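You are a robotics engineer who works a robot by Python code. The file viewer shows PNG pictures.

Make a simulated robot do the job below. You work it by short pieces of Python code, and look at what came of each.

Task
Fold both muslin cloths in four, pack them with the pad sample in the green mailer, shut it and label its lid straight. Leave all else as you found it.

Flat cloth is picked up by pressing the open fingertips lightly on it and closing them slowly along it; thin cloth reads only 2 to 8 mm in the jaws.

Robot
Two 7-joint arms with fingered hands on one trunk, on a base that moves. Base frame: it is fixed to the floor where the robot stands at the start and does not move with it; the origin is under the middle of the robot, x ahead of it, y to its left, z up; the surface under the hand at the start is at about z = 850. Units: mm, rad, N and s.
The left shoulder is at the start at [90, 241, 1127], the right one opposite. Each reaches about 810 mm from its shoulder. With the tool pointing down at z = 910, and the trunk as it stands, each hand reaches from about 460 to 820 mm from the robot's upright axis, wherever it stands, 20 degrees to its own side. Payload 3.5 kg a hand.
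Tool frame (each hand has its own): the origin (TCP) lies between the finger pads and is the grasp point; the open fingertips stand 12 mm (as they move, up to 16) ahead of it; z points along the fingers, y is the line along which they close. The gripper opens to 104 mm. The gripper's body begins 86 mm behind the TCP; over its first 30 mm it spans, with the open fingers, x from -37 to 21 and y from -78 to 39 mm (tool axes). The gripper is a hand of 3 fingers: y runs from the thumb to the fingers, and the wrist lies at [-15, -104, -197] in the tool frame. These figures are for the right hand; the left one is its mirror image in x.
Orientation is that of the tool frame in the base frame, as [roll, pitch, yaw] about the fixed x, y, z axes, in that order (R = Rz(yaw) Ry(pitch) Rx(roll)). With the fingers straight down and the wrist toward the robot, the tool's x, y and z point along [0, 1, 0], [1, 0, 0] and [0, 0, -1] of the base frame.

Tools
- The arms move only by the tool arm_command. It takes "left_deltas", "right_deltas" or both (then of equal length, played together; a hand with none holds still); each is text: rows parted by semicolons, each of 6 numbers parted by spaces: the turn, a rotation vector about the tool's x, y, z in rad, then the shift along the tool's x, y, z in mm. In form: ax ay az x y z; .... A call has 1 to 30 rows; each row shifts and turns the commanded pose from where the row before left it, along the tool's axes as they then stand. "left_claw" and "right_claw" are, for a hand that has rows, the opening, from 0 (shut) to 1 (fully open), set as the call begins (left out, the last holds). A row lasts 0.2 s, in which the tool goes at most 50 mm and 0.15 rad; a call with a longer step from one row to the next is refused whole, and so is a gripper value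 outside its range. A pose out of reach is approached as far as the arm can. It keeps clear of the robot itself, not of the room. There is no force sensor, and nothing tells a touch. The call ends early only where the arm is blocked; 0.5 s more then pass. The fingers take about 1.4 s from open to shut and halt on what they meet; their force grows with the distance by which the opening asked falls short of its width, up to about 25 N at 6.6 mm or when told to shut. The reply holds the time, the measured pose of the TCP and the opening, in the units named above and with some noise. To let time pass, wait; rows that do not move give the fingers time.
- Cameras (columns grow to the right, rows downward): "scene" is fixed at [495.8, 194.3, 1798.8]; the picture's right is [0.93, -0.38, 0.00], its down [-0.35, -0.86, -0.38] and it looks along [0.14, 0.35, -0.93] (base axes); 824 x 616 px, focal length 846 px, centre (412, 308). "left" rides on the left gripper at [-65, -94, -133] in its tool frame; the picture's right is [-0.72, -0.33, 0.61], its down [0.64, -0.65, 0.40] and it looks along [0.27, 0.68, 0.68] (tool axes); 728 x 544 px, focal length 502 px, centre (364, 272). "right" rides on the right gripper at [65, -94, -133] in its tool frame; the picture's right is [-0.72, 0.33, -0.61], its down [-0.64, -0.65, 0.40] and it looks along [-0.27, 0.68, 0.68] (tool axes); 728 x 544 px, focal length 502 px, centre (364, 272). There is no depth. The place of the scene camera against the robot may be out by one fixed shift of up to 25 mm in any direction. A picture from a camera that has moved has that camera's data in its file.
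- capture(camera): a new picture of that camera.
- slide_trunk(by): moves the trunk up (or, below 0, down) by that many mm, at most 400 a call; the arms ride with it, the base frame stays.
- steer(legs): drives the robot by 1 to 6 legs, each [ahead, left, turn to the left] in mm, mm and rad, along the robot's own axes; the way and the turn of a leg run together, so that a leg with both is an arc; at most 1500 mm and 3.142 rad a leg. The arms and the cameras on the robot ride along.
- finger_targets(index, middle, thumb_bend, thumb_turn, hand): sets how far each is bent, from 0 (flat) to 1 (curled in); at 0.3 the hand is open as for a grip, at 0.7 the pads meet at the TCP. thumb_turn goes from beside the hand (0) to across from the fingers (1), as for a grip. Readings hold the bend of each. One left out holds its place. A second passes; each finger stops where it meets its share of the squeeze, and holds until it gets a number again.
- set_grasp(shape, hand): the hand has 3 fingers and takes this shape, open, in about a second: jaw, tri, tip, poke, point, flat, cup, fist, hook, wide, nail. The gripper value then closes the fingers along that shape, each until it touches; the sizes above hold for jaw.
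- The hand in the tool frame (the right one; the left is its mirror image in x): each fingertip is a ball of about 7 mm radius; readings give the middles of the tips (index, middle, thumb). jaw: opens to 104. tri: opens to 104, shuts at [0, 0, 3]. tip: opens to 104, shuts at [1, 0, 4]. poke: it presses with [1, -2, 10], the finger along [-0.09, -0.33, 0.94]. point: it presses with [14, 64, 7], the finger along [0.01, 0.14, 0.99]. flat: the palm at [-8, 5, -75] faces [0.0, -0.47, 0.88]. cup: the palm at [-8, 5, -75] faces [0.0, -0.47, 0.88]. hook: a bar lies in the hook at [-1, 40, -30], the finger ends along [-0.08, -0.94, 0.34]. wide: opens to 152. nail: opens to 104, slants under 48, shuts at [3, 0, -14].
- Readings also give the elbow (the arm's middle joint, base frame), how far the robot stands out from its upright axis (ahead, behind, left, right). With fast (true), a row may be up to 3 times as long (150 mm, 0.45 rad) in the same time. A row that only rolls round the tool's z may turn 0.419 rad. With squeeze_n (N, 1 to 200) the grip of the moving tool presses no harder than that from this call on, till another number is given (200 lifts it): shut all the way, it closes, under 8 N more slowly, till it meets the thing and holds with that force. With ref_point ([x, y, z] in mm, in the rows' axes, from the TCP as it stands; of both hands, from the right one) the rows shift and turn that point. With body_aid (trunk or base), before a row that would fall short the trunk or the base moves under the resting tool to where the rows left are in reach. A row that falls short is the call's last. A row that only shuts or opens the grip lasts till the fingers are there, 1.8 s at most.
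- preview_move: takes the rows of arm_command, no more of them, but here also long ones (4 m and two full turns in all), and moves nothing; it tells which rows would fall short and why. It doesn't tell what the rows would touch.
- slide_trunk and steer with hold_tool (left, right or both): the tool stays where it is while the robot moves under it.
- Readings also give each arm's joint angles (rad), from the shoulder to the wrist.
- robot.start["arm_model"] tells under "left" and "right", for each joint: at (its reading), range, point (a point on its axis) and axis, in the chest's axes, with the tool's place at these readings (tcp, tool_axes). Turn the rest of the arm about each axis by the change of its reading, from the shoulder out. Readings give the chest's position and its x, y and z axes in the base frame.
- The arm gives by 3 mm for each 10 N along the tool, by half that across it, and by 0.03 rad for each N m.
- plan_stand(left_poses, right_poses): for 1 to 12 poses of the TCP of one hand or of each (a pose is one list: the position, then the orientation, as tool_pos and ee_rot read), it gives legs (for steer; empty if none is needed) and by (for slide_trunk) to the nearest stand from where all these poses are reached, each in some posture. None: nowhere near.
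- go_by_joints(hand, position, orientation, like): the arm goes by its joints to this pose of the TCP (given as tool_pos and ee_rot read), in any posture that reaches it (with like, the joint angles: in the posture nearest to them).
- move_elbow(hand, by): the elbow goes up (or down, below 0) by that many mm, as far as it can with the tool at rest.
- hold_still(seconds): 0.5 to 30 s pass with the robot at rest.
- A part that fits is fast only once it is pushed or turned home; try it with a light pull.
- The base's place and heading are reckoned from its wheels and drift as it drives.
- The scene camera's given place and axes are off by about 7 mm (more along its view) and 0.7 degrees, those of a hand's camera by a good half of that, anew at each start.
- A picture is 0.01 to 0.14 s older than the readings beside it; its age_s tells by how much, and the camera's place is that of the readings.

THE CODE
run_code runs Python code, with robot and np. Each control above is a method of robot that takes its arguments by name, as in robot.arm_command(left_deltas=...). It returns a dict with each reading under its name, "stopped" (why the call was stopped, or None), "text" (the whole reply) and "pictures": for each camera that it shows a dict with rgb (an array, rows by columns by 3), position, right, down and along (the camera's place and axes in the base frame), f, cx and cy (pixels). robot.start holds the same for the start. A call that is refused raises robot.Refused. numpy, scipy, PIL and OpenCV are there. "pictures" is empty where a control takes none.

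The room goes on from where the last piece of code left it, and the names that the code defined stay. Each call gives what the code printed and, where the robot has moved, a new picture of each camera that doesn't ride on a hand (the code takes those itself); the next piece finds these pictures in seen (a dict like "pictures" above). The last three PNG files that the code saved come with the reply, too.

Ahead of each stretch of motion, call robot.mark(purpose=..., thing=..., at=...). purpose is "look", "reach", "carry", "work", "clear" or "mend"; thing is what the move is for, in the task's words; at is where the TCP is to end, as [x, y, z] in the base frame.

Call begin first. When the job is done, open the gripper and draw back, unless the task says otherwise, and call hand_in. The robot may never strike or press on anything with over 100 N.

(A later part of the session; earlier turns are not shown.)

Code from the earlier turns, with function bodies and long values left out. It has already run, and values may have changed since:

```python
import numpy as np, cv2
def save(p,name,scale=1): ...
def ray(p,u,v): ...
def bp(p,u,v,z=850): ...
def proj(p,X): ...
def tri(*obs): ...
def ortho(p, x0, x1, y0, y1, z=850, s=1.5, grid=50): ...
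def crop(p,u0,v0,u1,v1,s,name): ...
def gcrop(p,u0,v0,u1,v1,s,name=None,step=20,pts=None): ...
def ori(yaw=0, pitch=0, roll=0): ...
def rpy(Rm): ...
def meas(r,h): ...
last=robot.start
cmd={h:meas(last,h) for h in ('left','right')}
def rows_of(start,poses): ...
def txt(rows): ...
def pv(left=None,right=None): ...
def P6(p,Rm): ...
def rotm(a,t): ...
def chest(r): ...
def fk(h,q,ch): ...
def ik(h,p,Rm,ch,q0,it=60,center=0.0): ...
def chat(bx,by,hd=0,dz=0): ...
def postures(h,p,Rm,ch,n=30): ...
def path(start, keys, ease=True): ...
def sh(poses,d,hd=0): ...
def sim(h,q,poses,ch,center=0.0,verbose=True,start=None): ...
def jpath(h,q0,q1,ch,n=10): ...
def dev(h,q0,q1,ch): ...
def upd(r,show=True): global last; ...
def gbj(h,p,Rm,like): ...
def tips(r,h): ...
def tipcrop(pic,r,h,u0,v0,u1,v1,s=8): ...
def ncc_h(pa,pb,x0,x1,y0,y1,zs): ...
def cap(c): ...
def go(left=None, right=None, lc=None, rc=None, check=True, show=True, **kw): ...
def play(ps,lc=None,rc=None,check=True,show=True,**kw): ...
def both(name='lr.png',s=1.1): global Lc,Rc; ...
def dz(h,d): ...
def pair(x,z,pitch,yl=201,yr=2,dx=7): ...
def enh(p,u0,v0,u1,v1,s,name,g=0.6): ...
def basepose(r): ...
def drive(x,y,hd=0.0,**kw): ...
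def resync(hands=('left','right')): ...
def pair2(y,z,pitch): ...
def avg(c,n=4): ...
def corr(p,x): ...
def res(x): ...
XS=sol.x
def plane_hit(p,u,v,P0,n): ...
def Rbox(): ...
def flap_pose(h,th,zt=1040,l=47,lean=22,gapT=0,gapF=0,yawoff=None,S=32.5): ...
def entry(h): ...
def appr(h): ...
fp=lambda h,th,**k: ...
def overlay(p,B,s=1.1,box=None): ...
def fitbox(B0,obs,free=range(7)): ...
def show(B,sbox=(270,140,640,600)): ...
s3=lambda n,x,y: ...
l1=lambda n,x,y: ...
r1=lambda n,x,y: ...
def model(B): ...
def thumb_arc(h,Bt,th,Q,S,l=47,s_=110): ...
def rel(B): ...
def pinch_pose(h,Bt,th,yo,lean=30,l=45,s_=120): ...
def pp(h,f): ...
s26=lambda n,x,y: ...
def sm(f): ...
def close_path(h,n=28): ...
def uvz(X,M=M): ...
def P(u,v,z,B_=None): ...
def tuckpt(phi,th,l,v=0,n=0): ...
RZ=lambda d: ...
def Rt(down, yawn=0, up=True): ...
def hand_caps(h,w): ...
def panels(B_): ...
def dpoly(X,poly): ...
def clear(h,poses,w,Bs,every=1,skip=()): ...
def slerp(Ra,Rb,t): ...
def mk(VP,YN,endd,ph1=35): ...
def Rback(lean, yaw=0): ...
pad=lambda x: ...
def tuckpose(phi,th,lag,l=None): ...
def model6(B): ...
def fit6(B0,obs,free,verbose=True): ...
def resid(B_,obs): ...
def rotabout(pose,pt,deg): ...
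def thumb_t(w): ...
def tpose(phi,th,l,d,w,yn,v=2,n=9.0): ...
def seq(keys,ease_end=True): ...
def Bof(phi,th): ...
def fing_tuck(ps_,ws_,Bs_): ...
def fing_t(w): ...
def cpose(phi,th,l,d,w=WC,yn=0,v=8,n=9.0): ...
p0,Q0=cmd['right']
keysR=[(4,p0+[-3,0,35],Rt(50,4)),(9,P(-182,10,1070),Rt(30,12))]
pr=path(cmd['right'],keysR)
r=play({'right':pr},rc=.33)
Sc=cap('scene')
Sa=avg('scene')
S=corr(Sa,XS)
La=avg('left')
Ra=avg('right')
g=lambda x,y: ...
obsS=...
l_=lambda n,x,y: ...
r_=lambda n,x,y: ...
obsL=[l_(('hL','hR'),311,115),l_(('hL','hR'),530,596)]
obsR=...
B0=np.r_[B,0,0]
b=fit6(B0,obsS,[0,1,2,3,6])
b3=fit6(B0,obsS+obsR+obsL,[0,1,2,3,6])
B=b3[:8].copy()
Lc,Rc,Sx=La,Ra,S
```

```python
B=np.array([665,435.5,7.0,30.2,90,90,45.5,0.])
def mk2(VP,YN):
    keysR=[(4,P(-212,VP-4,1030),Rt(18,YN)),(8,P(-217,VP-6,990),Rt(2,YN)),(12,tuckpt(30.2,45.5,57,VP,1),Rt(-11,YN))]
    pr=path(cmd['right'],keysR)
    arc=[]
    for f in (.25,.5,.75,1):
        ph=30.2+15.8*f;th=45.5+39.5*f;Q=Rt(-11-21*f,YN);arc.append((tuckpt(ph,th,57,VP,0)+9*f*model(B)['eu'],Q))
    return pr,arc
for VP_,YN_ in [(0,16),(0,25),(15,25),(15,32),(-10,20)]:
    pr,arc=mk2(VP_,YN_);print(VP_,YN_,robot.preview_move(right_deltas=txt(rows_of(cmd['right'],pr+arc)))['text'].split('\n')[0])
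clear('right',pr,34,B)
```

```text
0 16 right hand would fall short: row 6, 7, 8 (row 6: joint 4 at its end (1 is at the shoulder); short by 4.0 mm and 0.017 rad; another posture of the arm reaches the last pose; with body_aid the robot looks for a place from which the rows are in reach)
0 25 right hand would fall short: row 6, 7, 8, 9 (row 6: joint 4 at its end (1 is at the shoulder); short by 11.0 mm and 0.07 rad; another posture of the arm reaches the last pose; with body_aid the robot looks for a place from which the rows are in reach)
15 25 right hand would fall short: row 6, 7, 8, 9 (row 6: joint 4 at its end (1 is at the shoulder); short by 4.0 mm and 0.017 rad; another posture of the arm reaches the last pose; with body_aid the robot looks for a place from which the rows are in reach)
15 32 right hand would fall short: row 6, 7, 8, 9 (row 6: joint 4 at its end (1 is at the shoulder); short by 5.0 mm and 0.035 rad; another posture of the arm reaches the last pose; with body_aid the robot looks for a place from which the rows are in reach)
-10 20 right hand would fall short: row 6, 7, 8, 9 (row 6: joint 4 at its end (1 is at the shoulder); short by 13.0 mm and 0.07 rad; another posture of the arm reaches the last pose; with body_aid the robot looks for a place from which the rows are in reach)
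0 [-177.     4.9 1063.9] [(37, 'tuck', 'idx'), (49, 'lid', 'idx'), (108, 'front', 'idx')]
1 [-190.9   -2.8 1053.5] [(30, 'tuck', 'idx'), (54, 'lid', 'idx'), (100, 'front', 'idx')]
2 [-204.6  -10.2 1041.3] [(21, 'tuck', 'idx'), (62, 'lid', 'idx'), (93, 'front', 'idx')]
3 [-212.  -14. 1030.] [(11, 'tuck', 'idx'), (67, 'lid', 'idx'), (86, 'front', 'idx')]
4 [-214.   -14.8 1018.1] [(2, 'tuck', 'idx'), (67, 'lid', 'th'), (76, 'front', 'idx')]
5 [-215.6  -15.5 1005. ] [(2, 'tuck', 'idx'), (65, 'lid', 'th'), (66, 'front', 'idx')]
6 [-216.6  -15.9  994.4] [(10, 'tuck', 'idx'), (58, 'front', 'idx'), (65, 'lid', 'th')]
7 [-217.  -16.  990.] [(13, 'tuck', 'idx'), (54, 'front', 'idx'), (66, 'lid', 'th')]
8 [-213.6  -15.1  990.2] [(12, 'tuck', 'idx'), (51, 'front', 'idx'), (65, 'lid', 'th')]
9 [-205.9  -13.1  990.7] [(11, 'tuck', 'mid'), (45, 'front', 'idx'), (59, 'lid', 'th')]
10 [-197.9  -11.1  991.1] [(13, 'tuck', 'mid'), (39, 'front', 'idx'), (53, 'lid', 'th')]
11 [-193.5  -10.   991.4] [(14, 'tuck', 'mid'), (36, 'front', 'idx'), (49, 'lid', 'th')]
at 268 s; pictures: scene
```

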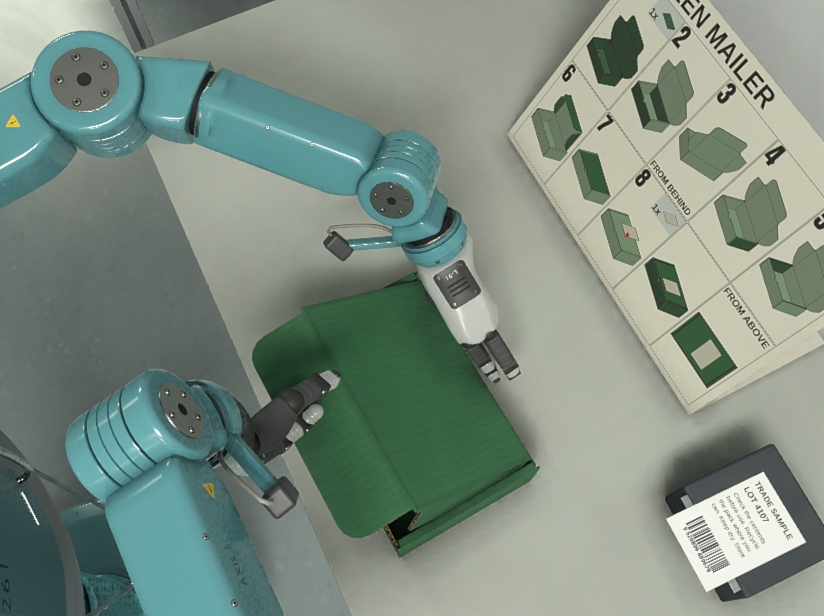

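```python
def mk2(VP,YN):
    keysR=[(4,P(-213,VP,1032),Rt(27,YN)),(7,P(-216,VP,997),Rt(19,YN)),(13,tuckpt(30.2,45.5,57,VP,1),Rt(-11,YN))]
    pr=path(cmd['right'],keysR)
    arc=[]
    for f in (.25,.5,.75,1):
        ph=30.2+15.8*f;th=45.5+39.5*f;Q=Rt(-11-21*f,YN);arc.append((tuckpt(ph,th,57,VP,0)+9*f*model(B)['eu'],Q))
    return pr,arc
for VP_,YN_ in [(10,16),(22,16),(22,22),(32,22)]:
    pr,arc=mk2(VP_,YN_);print(VP_,YN_,robot.preview_move(right_deltas=txt(rows_of(cmd['right'],pr+arc)))['text'].split('\n')[0])
pr,arc=mk2(22,18)
clear('right',pr,34,B)
```

```text
10 16 every row is in reach
22 16 every row is in reach
22 22 every row is in reach
32 22 every row is in reach
0 [-177.3   11.8 1064.4] [(38, 'tuck', 'idx'), (50, 'lid', 'idx'), (107, 'flapL', 'mid')]
1 [-191.7   16.  1054.8] [(32, 'tuck', 'idx'), (57, 'lid', 'idx'), (103, 'front', 'idx')]
2 [-205.7   20.1 1043.3] [(24, 'tuck', 'idx'), (67, 'lid', 'idx'), (97, 'front', 'idx')]
3 [-213.   22. 1032.] [(16, 'tuck', 'idx'), (68, 'lid', 'th'), (91, 'front', 'idx')]
4 [-214.6   22.1 1018.7] [(7, 'tuck', 'idx'), (63, 'lid', 'th'), (80, 'front', 'idx')]
5 [-215.6   22.  1004.6] [(6, 'tuck', 'idx'), (59, 'lid', 'th'), (69, 'front', 'idx')]
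6 [-216.   22.  997.] [(10, 'tuck', 'idx'), (59, 'lid', 'th'), (63, 'front', 'idx')]
7 [-214.4   22.   995.3] [(10, 'tuck', 'idx'), (59, 'lid', 'th'), (60, 'front', 'idx')]
8 [-210.5   22.   993.9] [(9, 'tuck', 'idx'), (54, 'front', 'idx'), (58, 'lid', 'th')]
9 [-205.3   22.   992.9] [(9, 'tuck', 'mid'), (48, 'front', 'idx'), (55, 'lid', 'th')]
10 [-200.    22.   992.2] [(11, 'tuck', 'mid'), (43, 'front', 'idx'), (53, 'lid', 'th')]
11 [-195.7   22.   991.7] [(13, 'tuck', 'mid'), (39, 'front', 'idx'), (50, 'lid', 'th')]
12 [-193.5   22.   991.4] [(14, 'tuck', 'mid'), (36, 'front', 'idx'), (49, 'lid', 'th')]
at 268 s; pictures: scene
```

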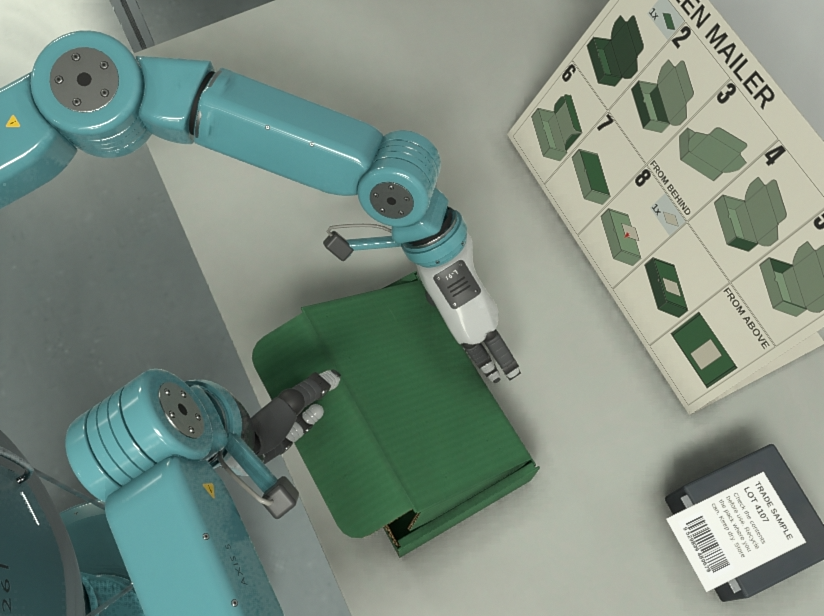

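```python
VP,YN=22,18
keysR=[(4,P(-215,VP,1032),Rt(27,YN)),(7,P(-219,VP,997),Rt(19,YN)),(13,tuckpt(30.2,45.5,57,VP,1),Rt(-11,YN))]
pr=path(cmd['right'],keysR)
robot.mark(purpose='mend',thing='tuck flap of the mailer: pinch its edge again',at=[round(float(x)) for x in pr[-1][0]])
r=play({'right':pr})
both('lr.png');Sc=cap('scene'); Sx=corr(Sc,XS);show(B,sbox=(200,200,580,600));print(r['right_fingertips'],r['left_fingertips'])
```

```text
t 271.3 stopped None base [23.6, 429.0, 0.003] chest [94.1, 427.9, 1133.8]
left [678.1 477.7 915.8] err [-0.2  0.  -0.2] rot err [-0.  -0.  -0.1] w 98.2 q [ 1.89  0.3  -1.9   1.05  2.21 -0.8  -0.98] elb [405.2, 735.5, 1154.8]
right [470.2 432.7 992.4] err [-0.  -1.1  1. ] rot err [-0.1 -0.2 -0.1] w 32.8 q [ 1.94  0.22 -2.03  2.48  0.31 -1.65 -1.16] elb [410.3, 155.1, 1170.1]
[[5.6, 23.8, 4.1], [-11.6, 24.2, 4.5], [-1.3, -25.4, 3.2]] [[-6.2, 54.0, 3.8], [10.6, 59.7, 4.2], [-0.9, -59.6, 2.0]]
at 271 s; pictures: scene, lr.png, a.png
```

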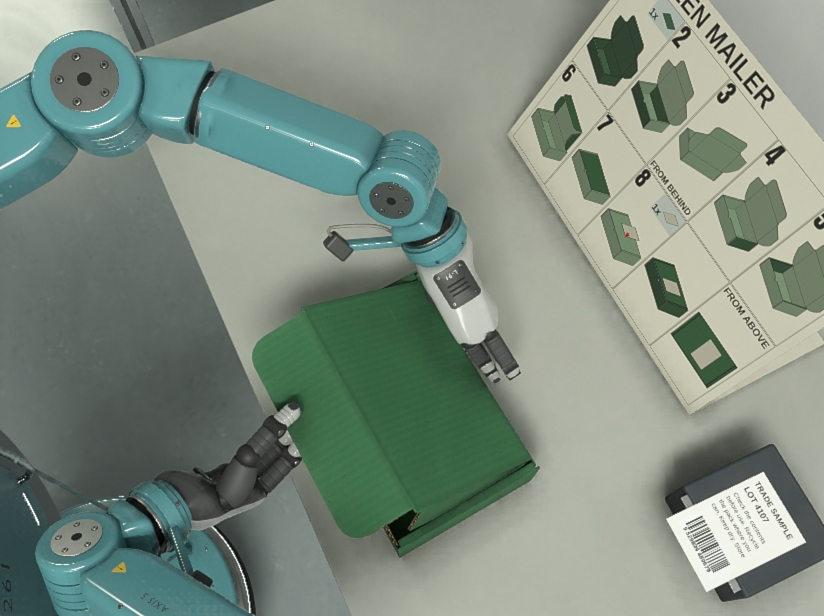

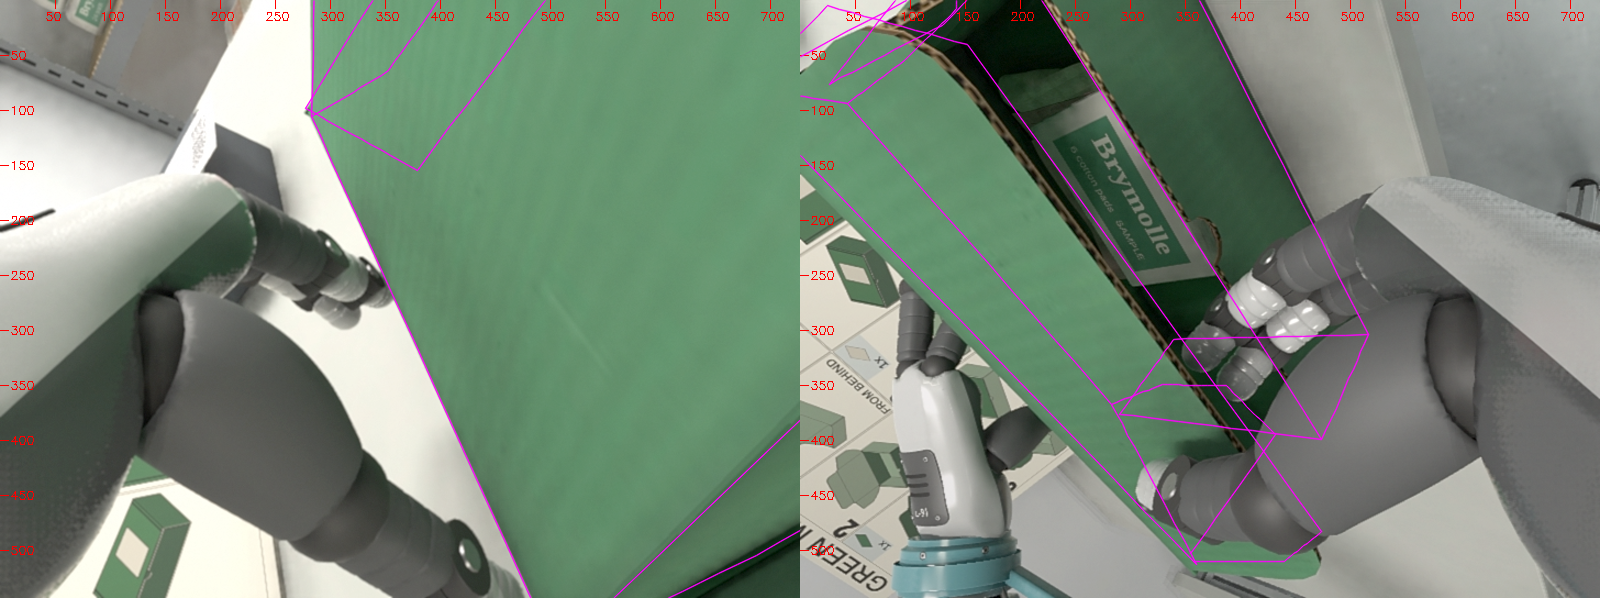

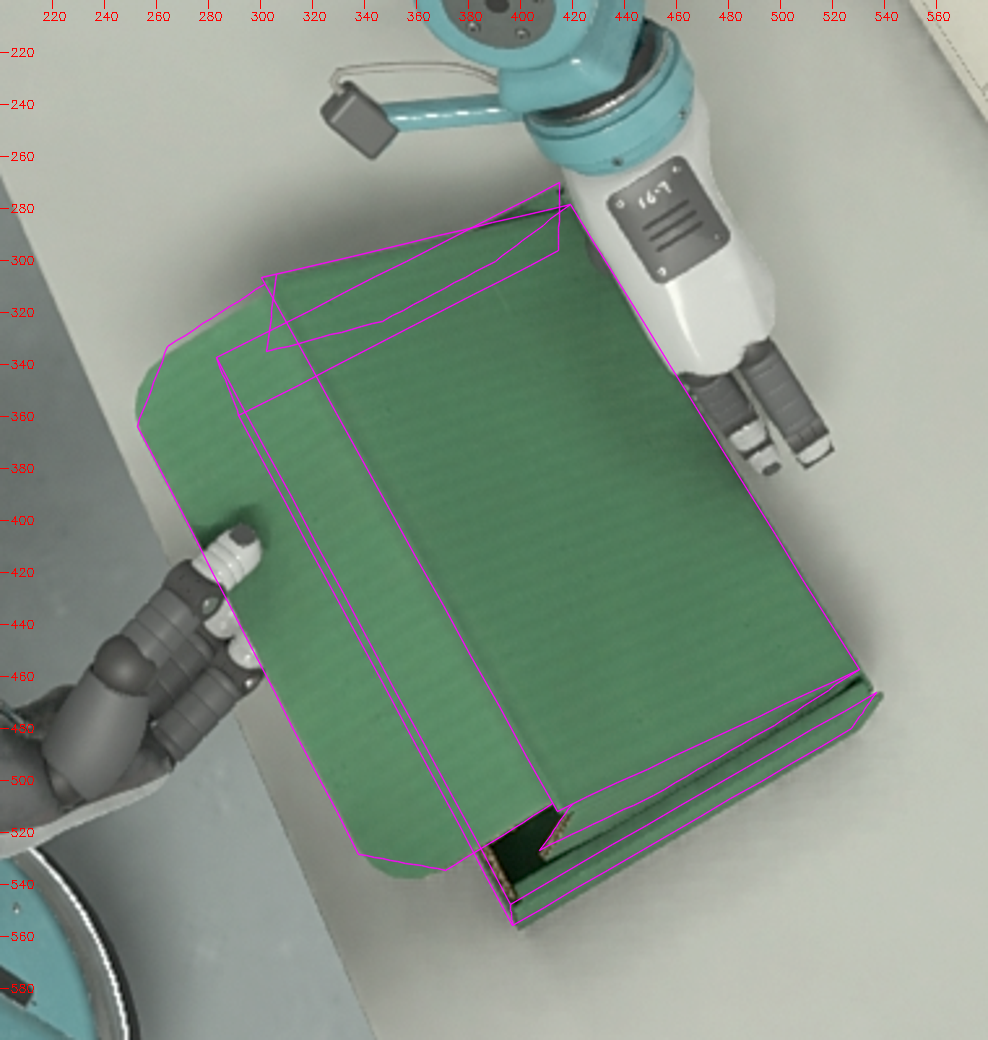

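```python
r=play({'right':[cmd['right']]},rc=0,squeeze_n=9)
tp=np.array(r['right_fingertips']);ct=(tp[2]+(tp[0]+tp[1])/2)/2;print(tp,ct)
c0=cmd['right'][0]+cmd['right'][1]@ct;print(uvz(c0,model(B)))
LP=53.5;eu=model(B)['eu'];off=c0-tuckpt(30.2,44,LP,22.5);print(off)
n=12;st1=[];B1s=[]
for k in range(1,n+1):
    f=sm(k/n);ph=30.2+15.8*f;th=44+41*f;Q=Rt(-11-21*f,YN);sh=7*min(1,2*f)
    st1.append((tuckpt(ph,th,LP,22.5)+sh*eu+off*(1-f)-Q@ct,Q));b=Bof(ph,th);b[:2]+=sh*eu[:2];B1s.append(b)
clear('right',st1,1,B1s,every=3,skip=('tuck',))
robot.mark(purpose='work',thing='tuck flap of the mailer: bend it down',at=[round(float(x)) for x in st1[-1][0]])
r=play({'right':st1})
B=B1s[-1].copy()
both('lr.png');Sc=cap('scene'); Sx=corr(Sc,XS);show(B,sbox=(200,200,580,600));print(r['right_fingertips'],r['left_fingertips'])
```

```text
t 273.2 stopped None base [23.6, 429.0, 0.003] chest [94.0, 427.8, 1133.8]
left [678.  477.6 915.9] err [-0.3 -0.1 -0.1] rot err [-0.  -0.  -0.1] w 98.2 q [ 1.89  0.3  -1.9   1.05  2.21 -0.8  -0.98] elb [405.2, 735.5, 1154.8]
right [470.2 432.6 992.7] err [-0.  -1.2  1.3] rot err [-0.1 -0.  -0.1] w 0.0 q [ 1.94  0.22 -2.02  2.48  0.31 -1.65 -1.16] elb [410.8, 148.1, 1170.0]
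[[  4.2   1.6   2.4]
 [-10.9   3.    2.9]
 [ -0.6 -11.6   3.1]] [-1.98 -4.65  2.88]
[-192.3   24.8  996.4]
[-2.35  2.    3.66]
0 [-192.6   22.   991.6] [(43, 'lid', 'idx'), (46, 'front', 'idx'), (86, 'table', 'mid')]
3 [-181.    21.4  994.2] [(39, 'front', 'idx'), (43, 'lid', 'idx'), (83, 'table', 'body')]
6 [-162.8   20.6  997.9] [(23, 'front', 'idx'), (43, 'lid', 'th'), (68, 'table', 'body')]
9 [-148.8   19.9 1000.7] [(13, 'front', 'mid'), (43, 'lid', 'th'), (61, 'table', 'body')]
11 [-145.1   19.7 1001.4] [(11, 'front', 'mid'), (43, 'lid', 'th'), (59, 'table', 'body')]
t 275.9 stopped None base [23.6, 429.1, 0.003] chest [93.7, 428.0, 1134.1]
left [679.4 477.3 917.4] err [ 1.1 -0.4  1.4] rot err [-0.1 -0.   0.3] w 98.2 q [ 1.89  0.3  -1.9   1.04  2.21 -0.8  -0.98] elb [405.1, 733.5, 1157.8]
right [ 516.4  436.9 1003.1] err [-2.2 -0.5  1.7] rot err [-0.1 -0.2 -0.1] w 0.0 q [ 1.8   0.22 -2.18  2.27 -0.2  -1.69 -1.24] elb [413.4, 146.2, 1125.8]
[[4.2, 1.6, 2.4], [-11.3, 3.2, 3.1], [-1.1, -12.7, 2.7]] [[-5.8, 59.3, 3.6], [10.6, 59.7, 4.2], [-1.0, -58.8, 2.7]]
at 276 s; pictures: scene, lr.png, a.png
```

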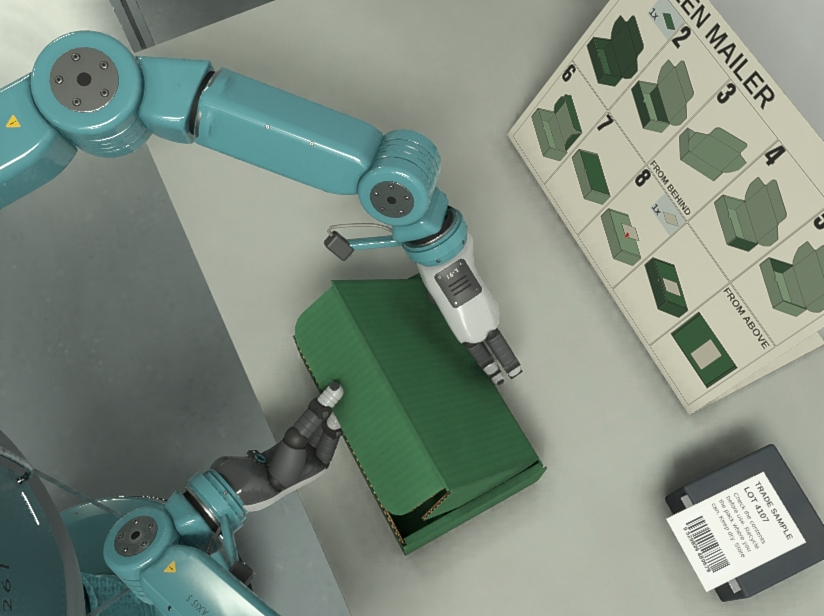

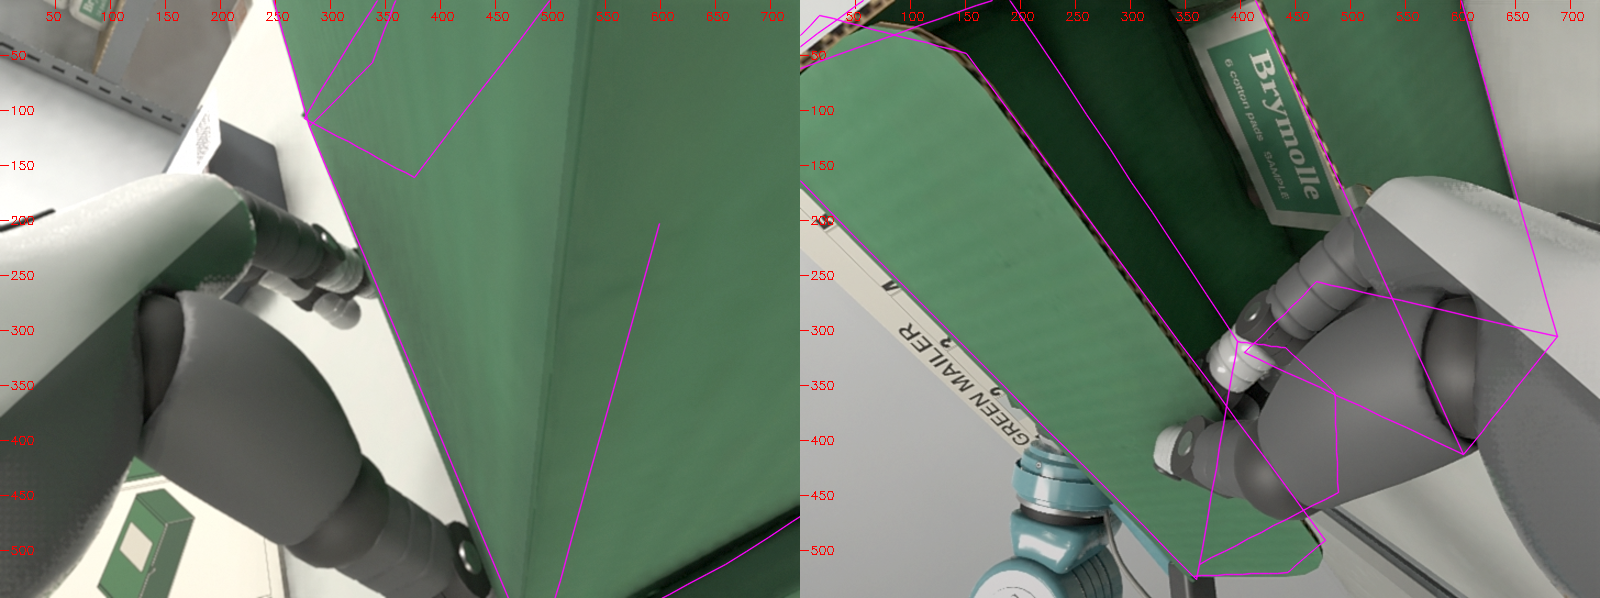

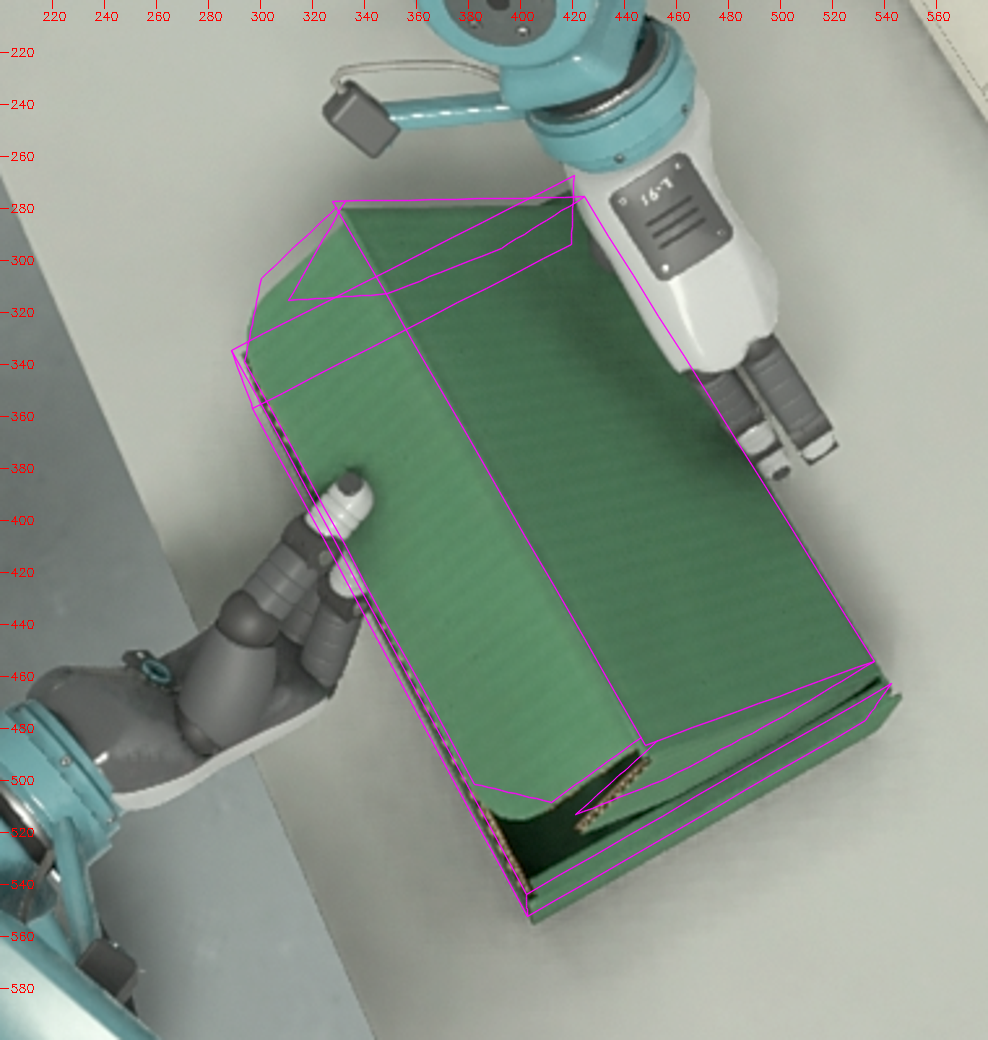

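```python
S=Sx;La=Lc;Ra=Rc
obsS=[(S,n,*g(x,y)) for n,x,y in [('BRt',902,697),('FRb',533,924),('lidL',340,208),('lidR',646,755),('t0R',640,748),('hR',880,677),('tipR',580,830),(('t2L','t2R'),255,375),(('t2L','t2R'),470,780),('FLt',241,354)]]
obsL=[l_(('hL','hR'),306,118),l_(('hL','hR'),508,596),l_(('hL','lidL'),588,3),l_(('hL','lidL'),532,596)]
obsR=[r_(('t2L','t2R'),1000,100),r_(('t2L','t2R'),1215,403),r_(('t0L','t0R'),802,186),r_(('t0L','t0R'),1100,485),r_(('FLt','FRt'),1270,3),r_(('FLt','FRt'),1348,185),r_(('FLb','FRb'),1466,3),r_(('FLb','FRb'),1515,185)]
B0=np.r_[B,0,0]
b=fit6(B0,obsS,[0,1,2,3,6]);resid(b,obsS+obsR+obsL)
b3=fit6(B0,obsS+obsR+obsL,[0,1,2,3,6]);resid(b3,obsS+obsR+obsL)
B=b3[:8].copy();M1=model(B);cr=M1['O']+160*M1['es']
print([(uvz(t,M1),round((t-cr)@M1['dT'],1),round(np.cross(M1['dT'],t-cr)@M1['ev'],1)) for t in tips(last,'right')])
print('left cam',uvz(La['position'],M1))
```

```text
B [674.  431.    6.3  45.3  90.   90.   84.6   0.    0.    0. ] rms 0.66
scene BRt 1.5 | scene FRb 0.9 | scene lidL 0.9 | scene lidR 1.4 | scene t0R 1.5 | scene hR 1.6 | scene tipR 1.6 | scene ('t2L', 't2R') 0.3 | scene ('t2L', 't2R') -0.3 | scene FLt 0.3 | right ('t2L', 't2R') -2.1 | right ('t2L', 't2R') -3.8 | right ('t0L', 't0R') -1.7 | right ('t0L', 't0R') -2.1 | right ('FLt', 'FRt') 3.4 | right ('FLt', 'FRt') 2.9 | right ('FLb', 'FRb') 1.9 | right ('FLb', 'FRb') 1.9 | left ('hL', 'hR') -0.0 | left ('hL', 'hR') 2.2 | left ('hL', 'lidL') -1.6 | left ('hL', 'lidL') 1.4 | 
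B [672.5 430.9   6.4  46.2  90.   90.   84.5   0.    0.    0. ] rms 0.95
scene BRt 2.4 | scene FRb 2.0 | scene lidL 0.5 | scene lidR 1.6 | scene t0R 1.9 | scene hR 1.1 | scene tipR 1.5 | scene ('t2L', 't2R') -0.2 | scene ('t2L', 't2R') -0.4 | scene FLt 1.5 | right ('t2L', 't2R') 0.6 | right ('t2L', 't2R') -1.2 | right ('t0L', 't0R') -0.0 | right ('t0L', 't0R') -0.4 | right ('FLt', 'FRt') 2.6 | right ('FLt', 'FRt') 2.0 | right ('FLb', 'FRb') 0.8 | right ('FLb', 'FRb') 0.6 | left ('hL', 'hR') -0.9 | left ('hL', 'hR') 0.9 | left ('hL', 'lidL') -0.9 | left ('hL', 'lidL') 0.9 | 
[(array([-150.6,   20.2, 1003.7]), np.float64(54.0), np.float64(-4.2)), (array([-153.3,   35.1, 1000.1]), np.float64(58.4), np.float64(-5.3)), (array([-159.4,   25.3, 1015. ]), np.float64(53.8), np.float64(10.2))]
left cam [ -83.6  136.9 1033.1]
at 276 s; pictures: none, as the robot has not moved
```

```python
comp=np.array([2.0,.3,-1.5])
def tpose(phi,th,l,d,w,yn=18,v=25.3,n=10.0):
    Q=Rt(d,yn+0.6);return tuckpt(phi,th,l,v,n)+comp-Q@np.array([-1,-(8+w/2),2.7]),Q
print(tpose(46.2,84.5,53.8,-32,9.4)[0],cmd['right'][0])
K1=seq([(0,46.2,84.5,53.8,-32),(5,45.5,96,49.5,-13)])
pB1=[tpose(k[0],k[1],k[2],k[3],13) for k in K1]
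clear('right',pB1,13,[Bof(k[0],k[1]) for k in K1],skip=('tuck',));fing_tuck(pB1,[13]*5,[Bof(k[0],k[1]) for k in K1]);print()
W2=56
K2=seq([(0,45.5,96,49.5,-13),(3,45.5,96,46.5,8),(6,44,100,43,23),(9,38,108,40,29),(12,31,115,38,31)])
wc=[min(W2,13+(W2-13)*(i+1)/2.5) for i in range(len(K2))];wa=[min(W2,13+74*(.2*(i+1)+.26)) for i in range(len(K2))]
pB2=[tpose(k[0],k[1],k[2],k[3],w) for k,w in zip(K2,wc)]
clear('right',pB2,wa,[Bof(k[0],k[1]) for k in K2],skip=('tuck',));fing_tuck(pB2,wc,[Bof(k[0],k[1]) for k in K2]);print()
rw=np.array(rows_of(cmd['right'],pB1+pB2));print(np.linalg.norm(rw[:,:3],axis=1).round(2))
pv(right=pB1+pB2);
```

```text
[ 518.53  437.29 1001.53] [ 518.62  437.41 1001.36]
0 [-151.1   23.6  998.9] [(8, 'front', 'mid'), (43, 'lid', 'th'), (60, 'table', 'body')]
1 [-150.3   23.6  996.4] [(9, 'front', 'mid'), (42, 'lid', 'th'), (64, 'table', 'body')]
2 [-149.4   23.6  993.8] [(10, 'front', 'idx'), (41, 'lid', 'th'), (69, 'table', 'body')]
3 [-148.6   23.6  991.9] [(11, 'front', 'idx'), (40, 'lid', 'th'), (72, 'flapL', 'mid')]
4 [-148.2   23.6  991.2] [(12, 'front', 'idx'), (40, 'lid', 'th'), (72, 'flapL', 'mid')]
11 10 8 5 4 
0 [-147.6   23.6  983. ] [(2, 'front', 'idx'), (36, 'lid', 'th'), (70, 'table', 'mid')]
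1 [-150.4   23.6  975.4] [(-3, 'front', 'idx'), (36, 'lid', 'th'), (68, 'table', 'mid')]
2 [-154.6   23.6  972.8] [(0, 'front', 'idx'), (37, 'lid', 'th'), (71, 'table', 'idx')]
3 [-157.5   23.6  973.6] [(3, 'front', 'idx'), (36, 'lid', 'th'), (75, 'table', 'idx')]
4 [-159.9   23.6  973.4] [(5, 'front', 'idx'), (35, 'lid', 'th'), (77, 'table', 'idx')]
5 [-161.5   23.6  972.3] [(5, 'front', 'idx'), (34, 'lid', 'th'), (78, 'table', 'idx')]
6 [-163.2   23.6  969.1] [(5, 'front', 'idx'), (33, 'lid', 'th'), (76, 'table', 'idx')]
7 [-165.    23.6  963.4] [(4, 'front', 'idx'), (31, 'lid', 'th'), (71, 'table', 'idx')]
8 [-166.6   23.6  957.4] [(6, 'front', 'idx'), (29, 'lid', 'th'), (65, 'table', 'idx')]
9 [-168.    23.6  950.3] [(8, 'front', 'idx'), (27, 'lid', 'th'), (58, 'table', 'idx')]
10 [-169.1   23.6  942.9] [(9, 'front', 'idx'), (24, 'lid', 'th'), (51, 'table', 'idx')]
11 [-169.5   23.6  939.5] [(10, 'front', 'idx'), (23, 'lid', 'th'), (48, 'table', 'idx')]
18 32 38 36 35 34 34 34 35 37 39 41 
[0.03 0.08 0.1  0.08 0.03 0.07 0.15 0.14 0.1  0.09 0.07 0.05 0.04 0.02 0.02 0.01 0.01]
every row is in reach
right fingertips at the last pose, as now bent (base frame): [[505.0, 432.0, 937.0], [498.0, 446.0, 938.0], [510.0, 438.0, 950.0]]
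at 276 s; pictures: scene
```

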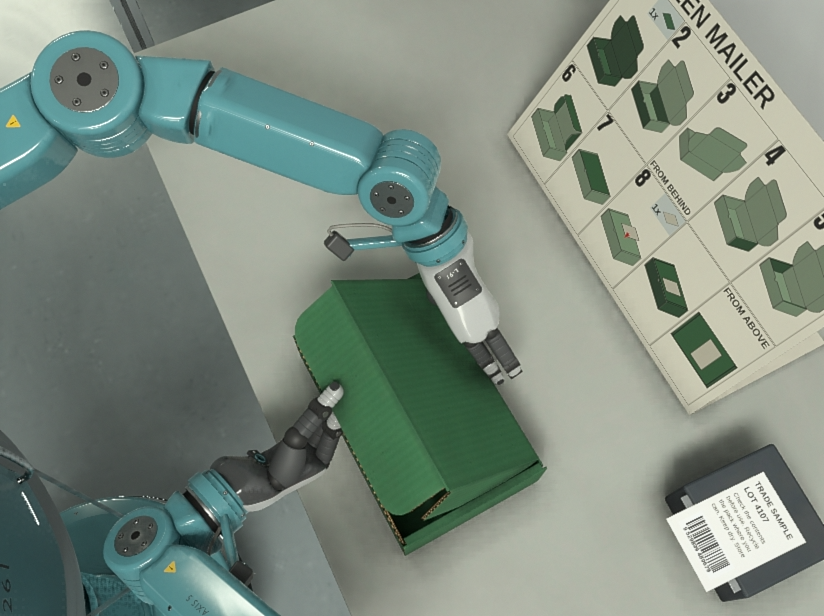

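```python
K1=seq([(0,46.2,84.5,53.8,-32),(5,45.8,93,49.5,-10)])
pB1=[tpose(k[0],k[1],k[2],k[3],13) for k in K1]
fing_tuck(pB1,[13]*5,[Bof(k[0],k[1]) for k in K1]);print()
W2=40
K2=seq([(0,45.8,93,49.5,-10),(3,45.5,93,46.5,11),(6,44,98,43,27),(9,38,107,39.5,35),(12,31,115,37,39)])
wc=[min(W2,13+(W2-13)*(i+1)/1.7) for i in range(len(K2))];wa=[W2]*len(K2)
pB2=[tpose(k[0],k[1],k[2],k[3],w) for k,w in zip(K2,wc)]
clear('right',pB2,wa,[Bof(k[0],k[1]) for k in K2],skip=('tuck',));fing_tuck(pB2,wc,[Bof(k[0],k[1]) for k in K2]);print()
rw=np.array(rows_of(cmd['right'],pB1+pB2));print(np.linalg.norm(rw[:,:3],axis=1).round(3))
robot.mark(purpose='work',thing='tuck flap of the mailer: push it in with the thumb',at=[round(float(x)) for x in pB2[-1][0]])
r=play({'right':pB1},rc=.125,squeeze_n=25)
B[3]=45.8;B[6]=93
both('lr.png');Sc=cap('scene'); Sx=corr(Sc,XS);show(B,sbox=(200,200,580,600));print(r['right_fingertips'],r['left_fingertips'])
```

```text
11 10 8 5 4 
0 [-150.1   23.6  986.4] [(9, 'front', 'idx'), (37, 'lid', 'th'), (73, 'flapL', 'mid')]
1 [-153.2   23.6  981.7] [(10, 'front', 'idx'), (38, 'lid', 'th'), (75, 'flapL', 'mid')]
2 [-156.5   23.6  983. ] [(17, 'front', 'idx'), (37, 'lid', 'th'), (76, 'flapL', 'mid')]
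3 [-158.5   23.6  983.5] [(21, 'front', 'idx'), (36, 'lid', 'th'), (77, 'flapL', 'mid')]
4 [-160.1   23.6  983. ] [(22, 'front', 'idx'), (35, 'lid', 'th'), (78, 'flapL', 'mid')]
5 [-161.1   23.6  981.8] [(22, 'front', 'idx'), (33, 'lid', 'th'), (79, 'flapL', 'mid')]
6 [-162.4   23.6  978.5] [(19, 'front', 'idx'), (31, 'lid', 'th'), (80, 'flapL', 'mid')]
7 [-164.1   23.6  972.9] [(15, 'front', 'idx'), (28, 'lid', 'th'), (80, 'flapL', 'mid')]
8 [-165.4   23.6  967.1] [(12, 'front', 'idx'), (25, 'lid', 'th'), (81, 'flapL', 'mid')]
9 [-166.8   23.6  960.2] [(9, 'front', 'idx'), (21, 'lid', 'th'), (76, 'table', 'idx')]
10 [-167.9   23.6  953. ] [(8, 'front', 'idx'), (17, 'lid', 'th'), (70, 'table', 'idx')]
11 [-168.3   23.6  949.8] [(8, 'front', 'idx'), (15, 'lid', 'th'), (66, 'table', 'idx')]
17 25 22 20 19 18 18 19 21 24 28 30 
[0.04 0.1  0.11 0.1  0.04 0.07 0.15 0.14 0.11 0.1  0.08 0.06 0.05 0.04 0.03 0.03 0.01]
t 277.3 stopped None base [23.6, 429.1, 0.003] chest [93.6, 427.9, 1134.2]
left [679.3 477.6 917.9] err [ 1.  -0.1  1.9] rot err [-0.2 -0.1  0.3] w 93.7 q [ 1.89  0.3  -1.9   1.04  2.21 -0.8  -0.98] elb [405.1, 733.5, 1157.8]
right [518.7 436.8 997. ] err [-1.9 -0.7  3. ] rot err [ 0.3 -0.5  0.1] w 17.6 q [ 1.89  0.33 -1.96  2.34  0.3  -1.46 -1.32] elb [405.6, 113.7, 1157.5]
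[[6.0, 12.9, 3.5], [-11.2, 12.7, 3.9], [-0.3, -20.9, 3.2]] [[-5.8, 58.0, 3.0], [10.6, 59.7, 4.2], [-0.8, -55.1, 1.8]]
at 278 s; pictures: scene, lr.png, a.png
```

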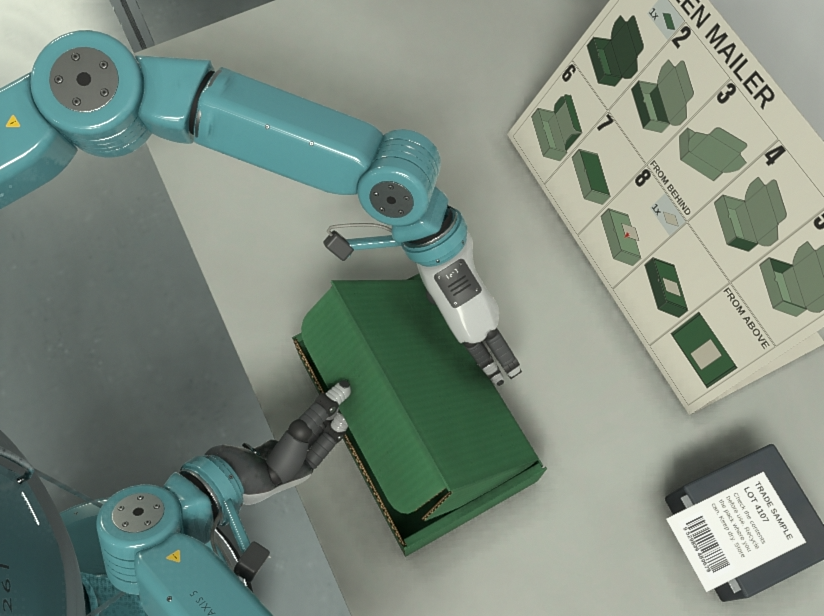

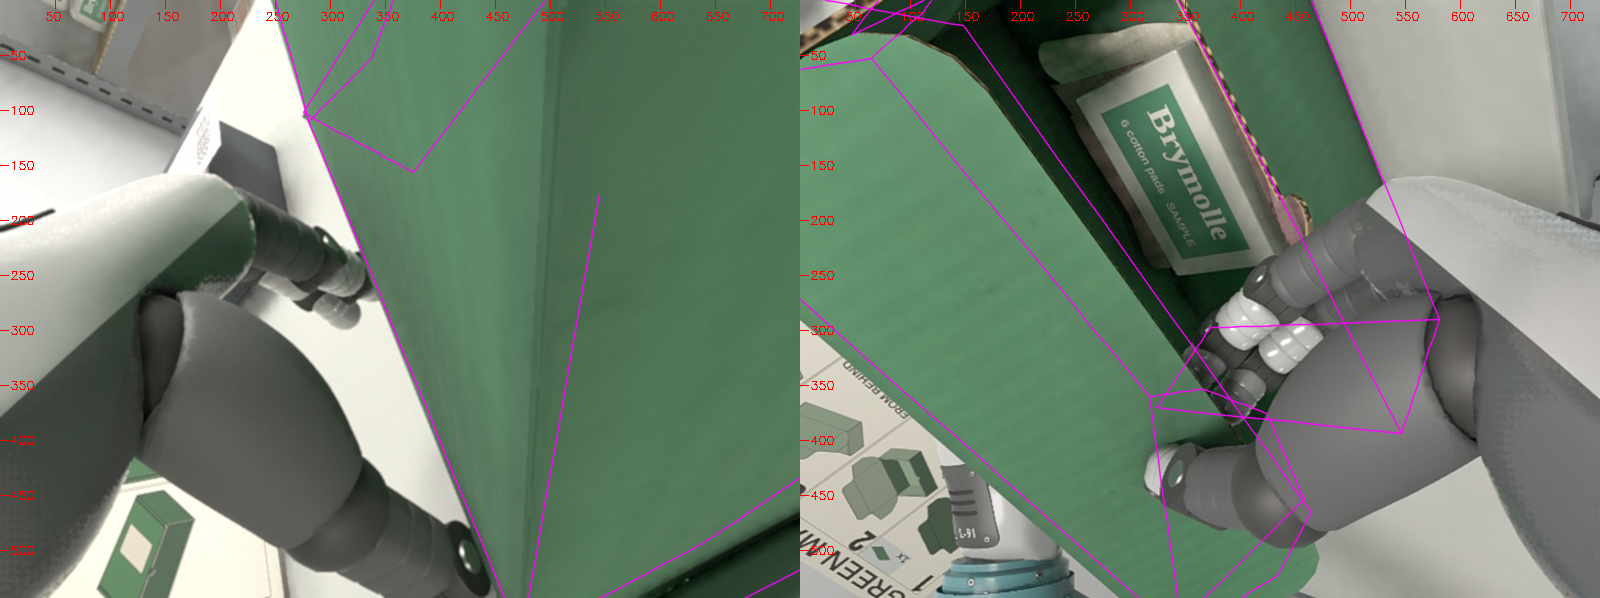

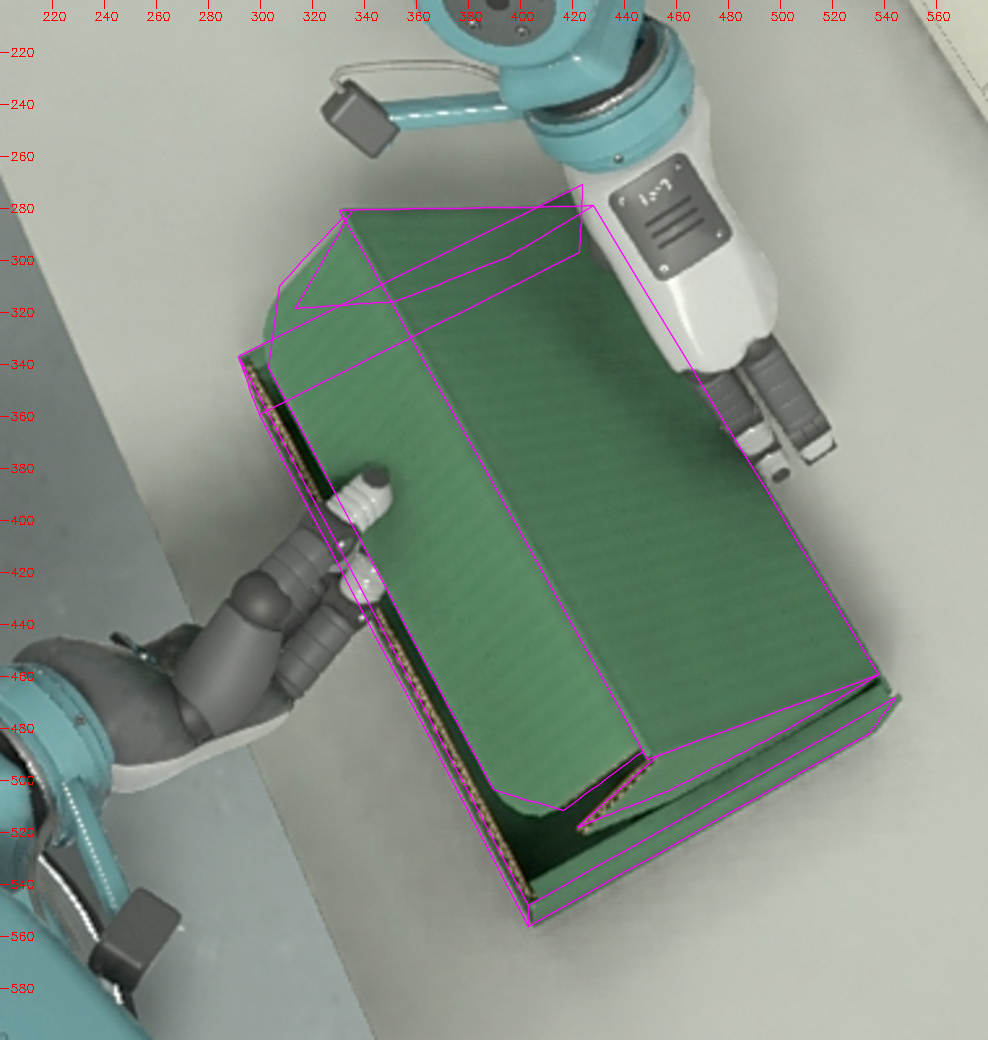

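```python
K2=seq([(0,45.8,93,49.5,-10),(3,45.5,95,46.5,9),(6,44,100,43,26),(9,38,109,39.5,35),(13,31,116,37,39)])
wc=[min(W2+5,13+(W2+5-13)*(i+1)/1.7)-5*max(0,(i-3)/9) for i in range(len(K2))]
pB2=[tpose(k[0],k[1],k[2],k[3],w) for k,w in zip(K2,wc)]
clear('right',pB2,W2,[Bof(k[0],k[1]) for k in K2],skip=('tuck',),every=2)
r=play({'right':pB2},rc=W2/104)
B[3]=31;B[6]=114
both('lr.png');Sc=cap('scene'); Sx=corr(Sc,XS);show(B,sbox=(200,200,580,600));print(r['right_fingertips'],r['left_fingertips'])
```

```text
0 [-149.6   23.6  984.7] [(7, 'front', 'idx'), (38, 'lid', 'th'), (73, 'flapL', 'mid')]
2 [-154.9   23.6  979. ] [(12, 'front', 'idx'), (39, 'lid', 'th'), (77, 'flapL', 'mid')]
4 [-159.1   23.6  979.3] [(18, 'front', 'idx'), (37, 'lid', 'th'), (79, 'flapL', 'mid')]
6 [-162.    23.6  975.6] [(16, 'front', 'idx'), (32, 'lid', 'th'), (80, 'flapL', 'mid')]
8 [-164.9   23.6  965.4] [(10, 'front', 'idx'), (25, 'lid', 'th'), (81, 'flapL', 'mid')]
10 [-166.9   23.6  955.2] [(7, 'front', 'idx'), (19, 'lid', 'th'), (72, 'table', 'idx')]
12 [-167.7   23.6  949.6] [(7, 'front', 'idx'), (15, 'lid', 'th'), (66, 'table', 'idx')]
t 281.8 stopped None base [23.6, 429.0, 0.003] chest [94.3, 428.3, 1133.2]
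left [679.3 478.1 917.5] err [1.  0.4 1.5] rot err [-0.1 -0.1  0.3] w 104.2 q [ 1.89  0.3  -1.9   1.05  2.21 -0.8  -0.98] elb [407.5, 732.6, 1157.4]
right [502.8 435.  951.3] err [-0.5 -0.6  1.7] rot err [-0.1 -0.6 -0.3] w 43.0 q [ 1.97  0.39 -1.71  1.99  1.51 -1.17 -1.84] elb [399.5, 102.2, 1182.7]
[[6.2, 26.9, 4.5], [-11.3, 26.4, 4.4], [1.0, -31.7, 2.7]] [[-5.9, 60.2, 2.5], [10.6, 59.7, 4.2], [-0.8, -58.9, 2.3]]
at 282 s; pictures: scene, lr.png, a.png
```

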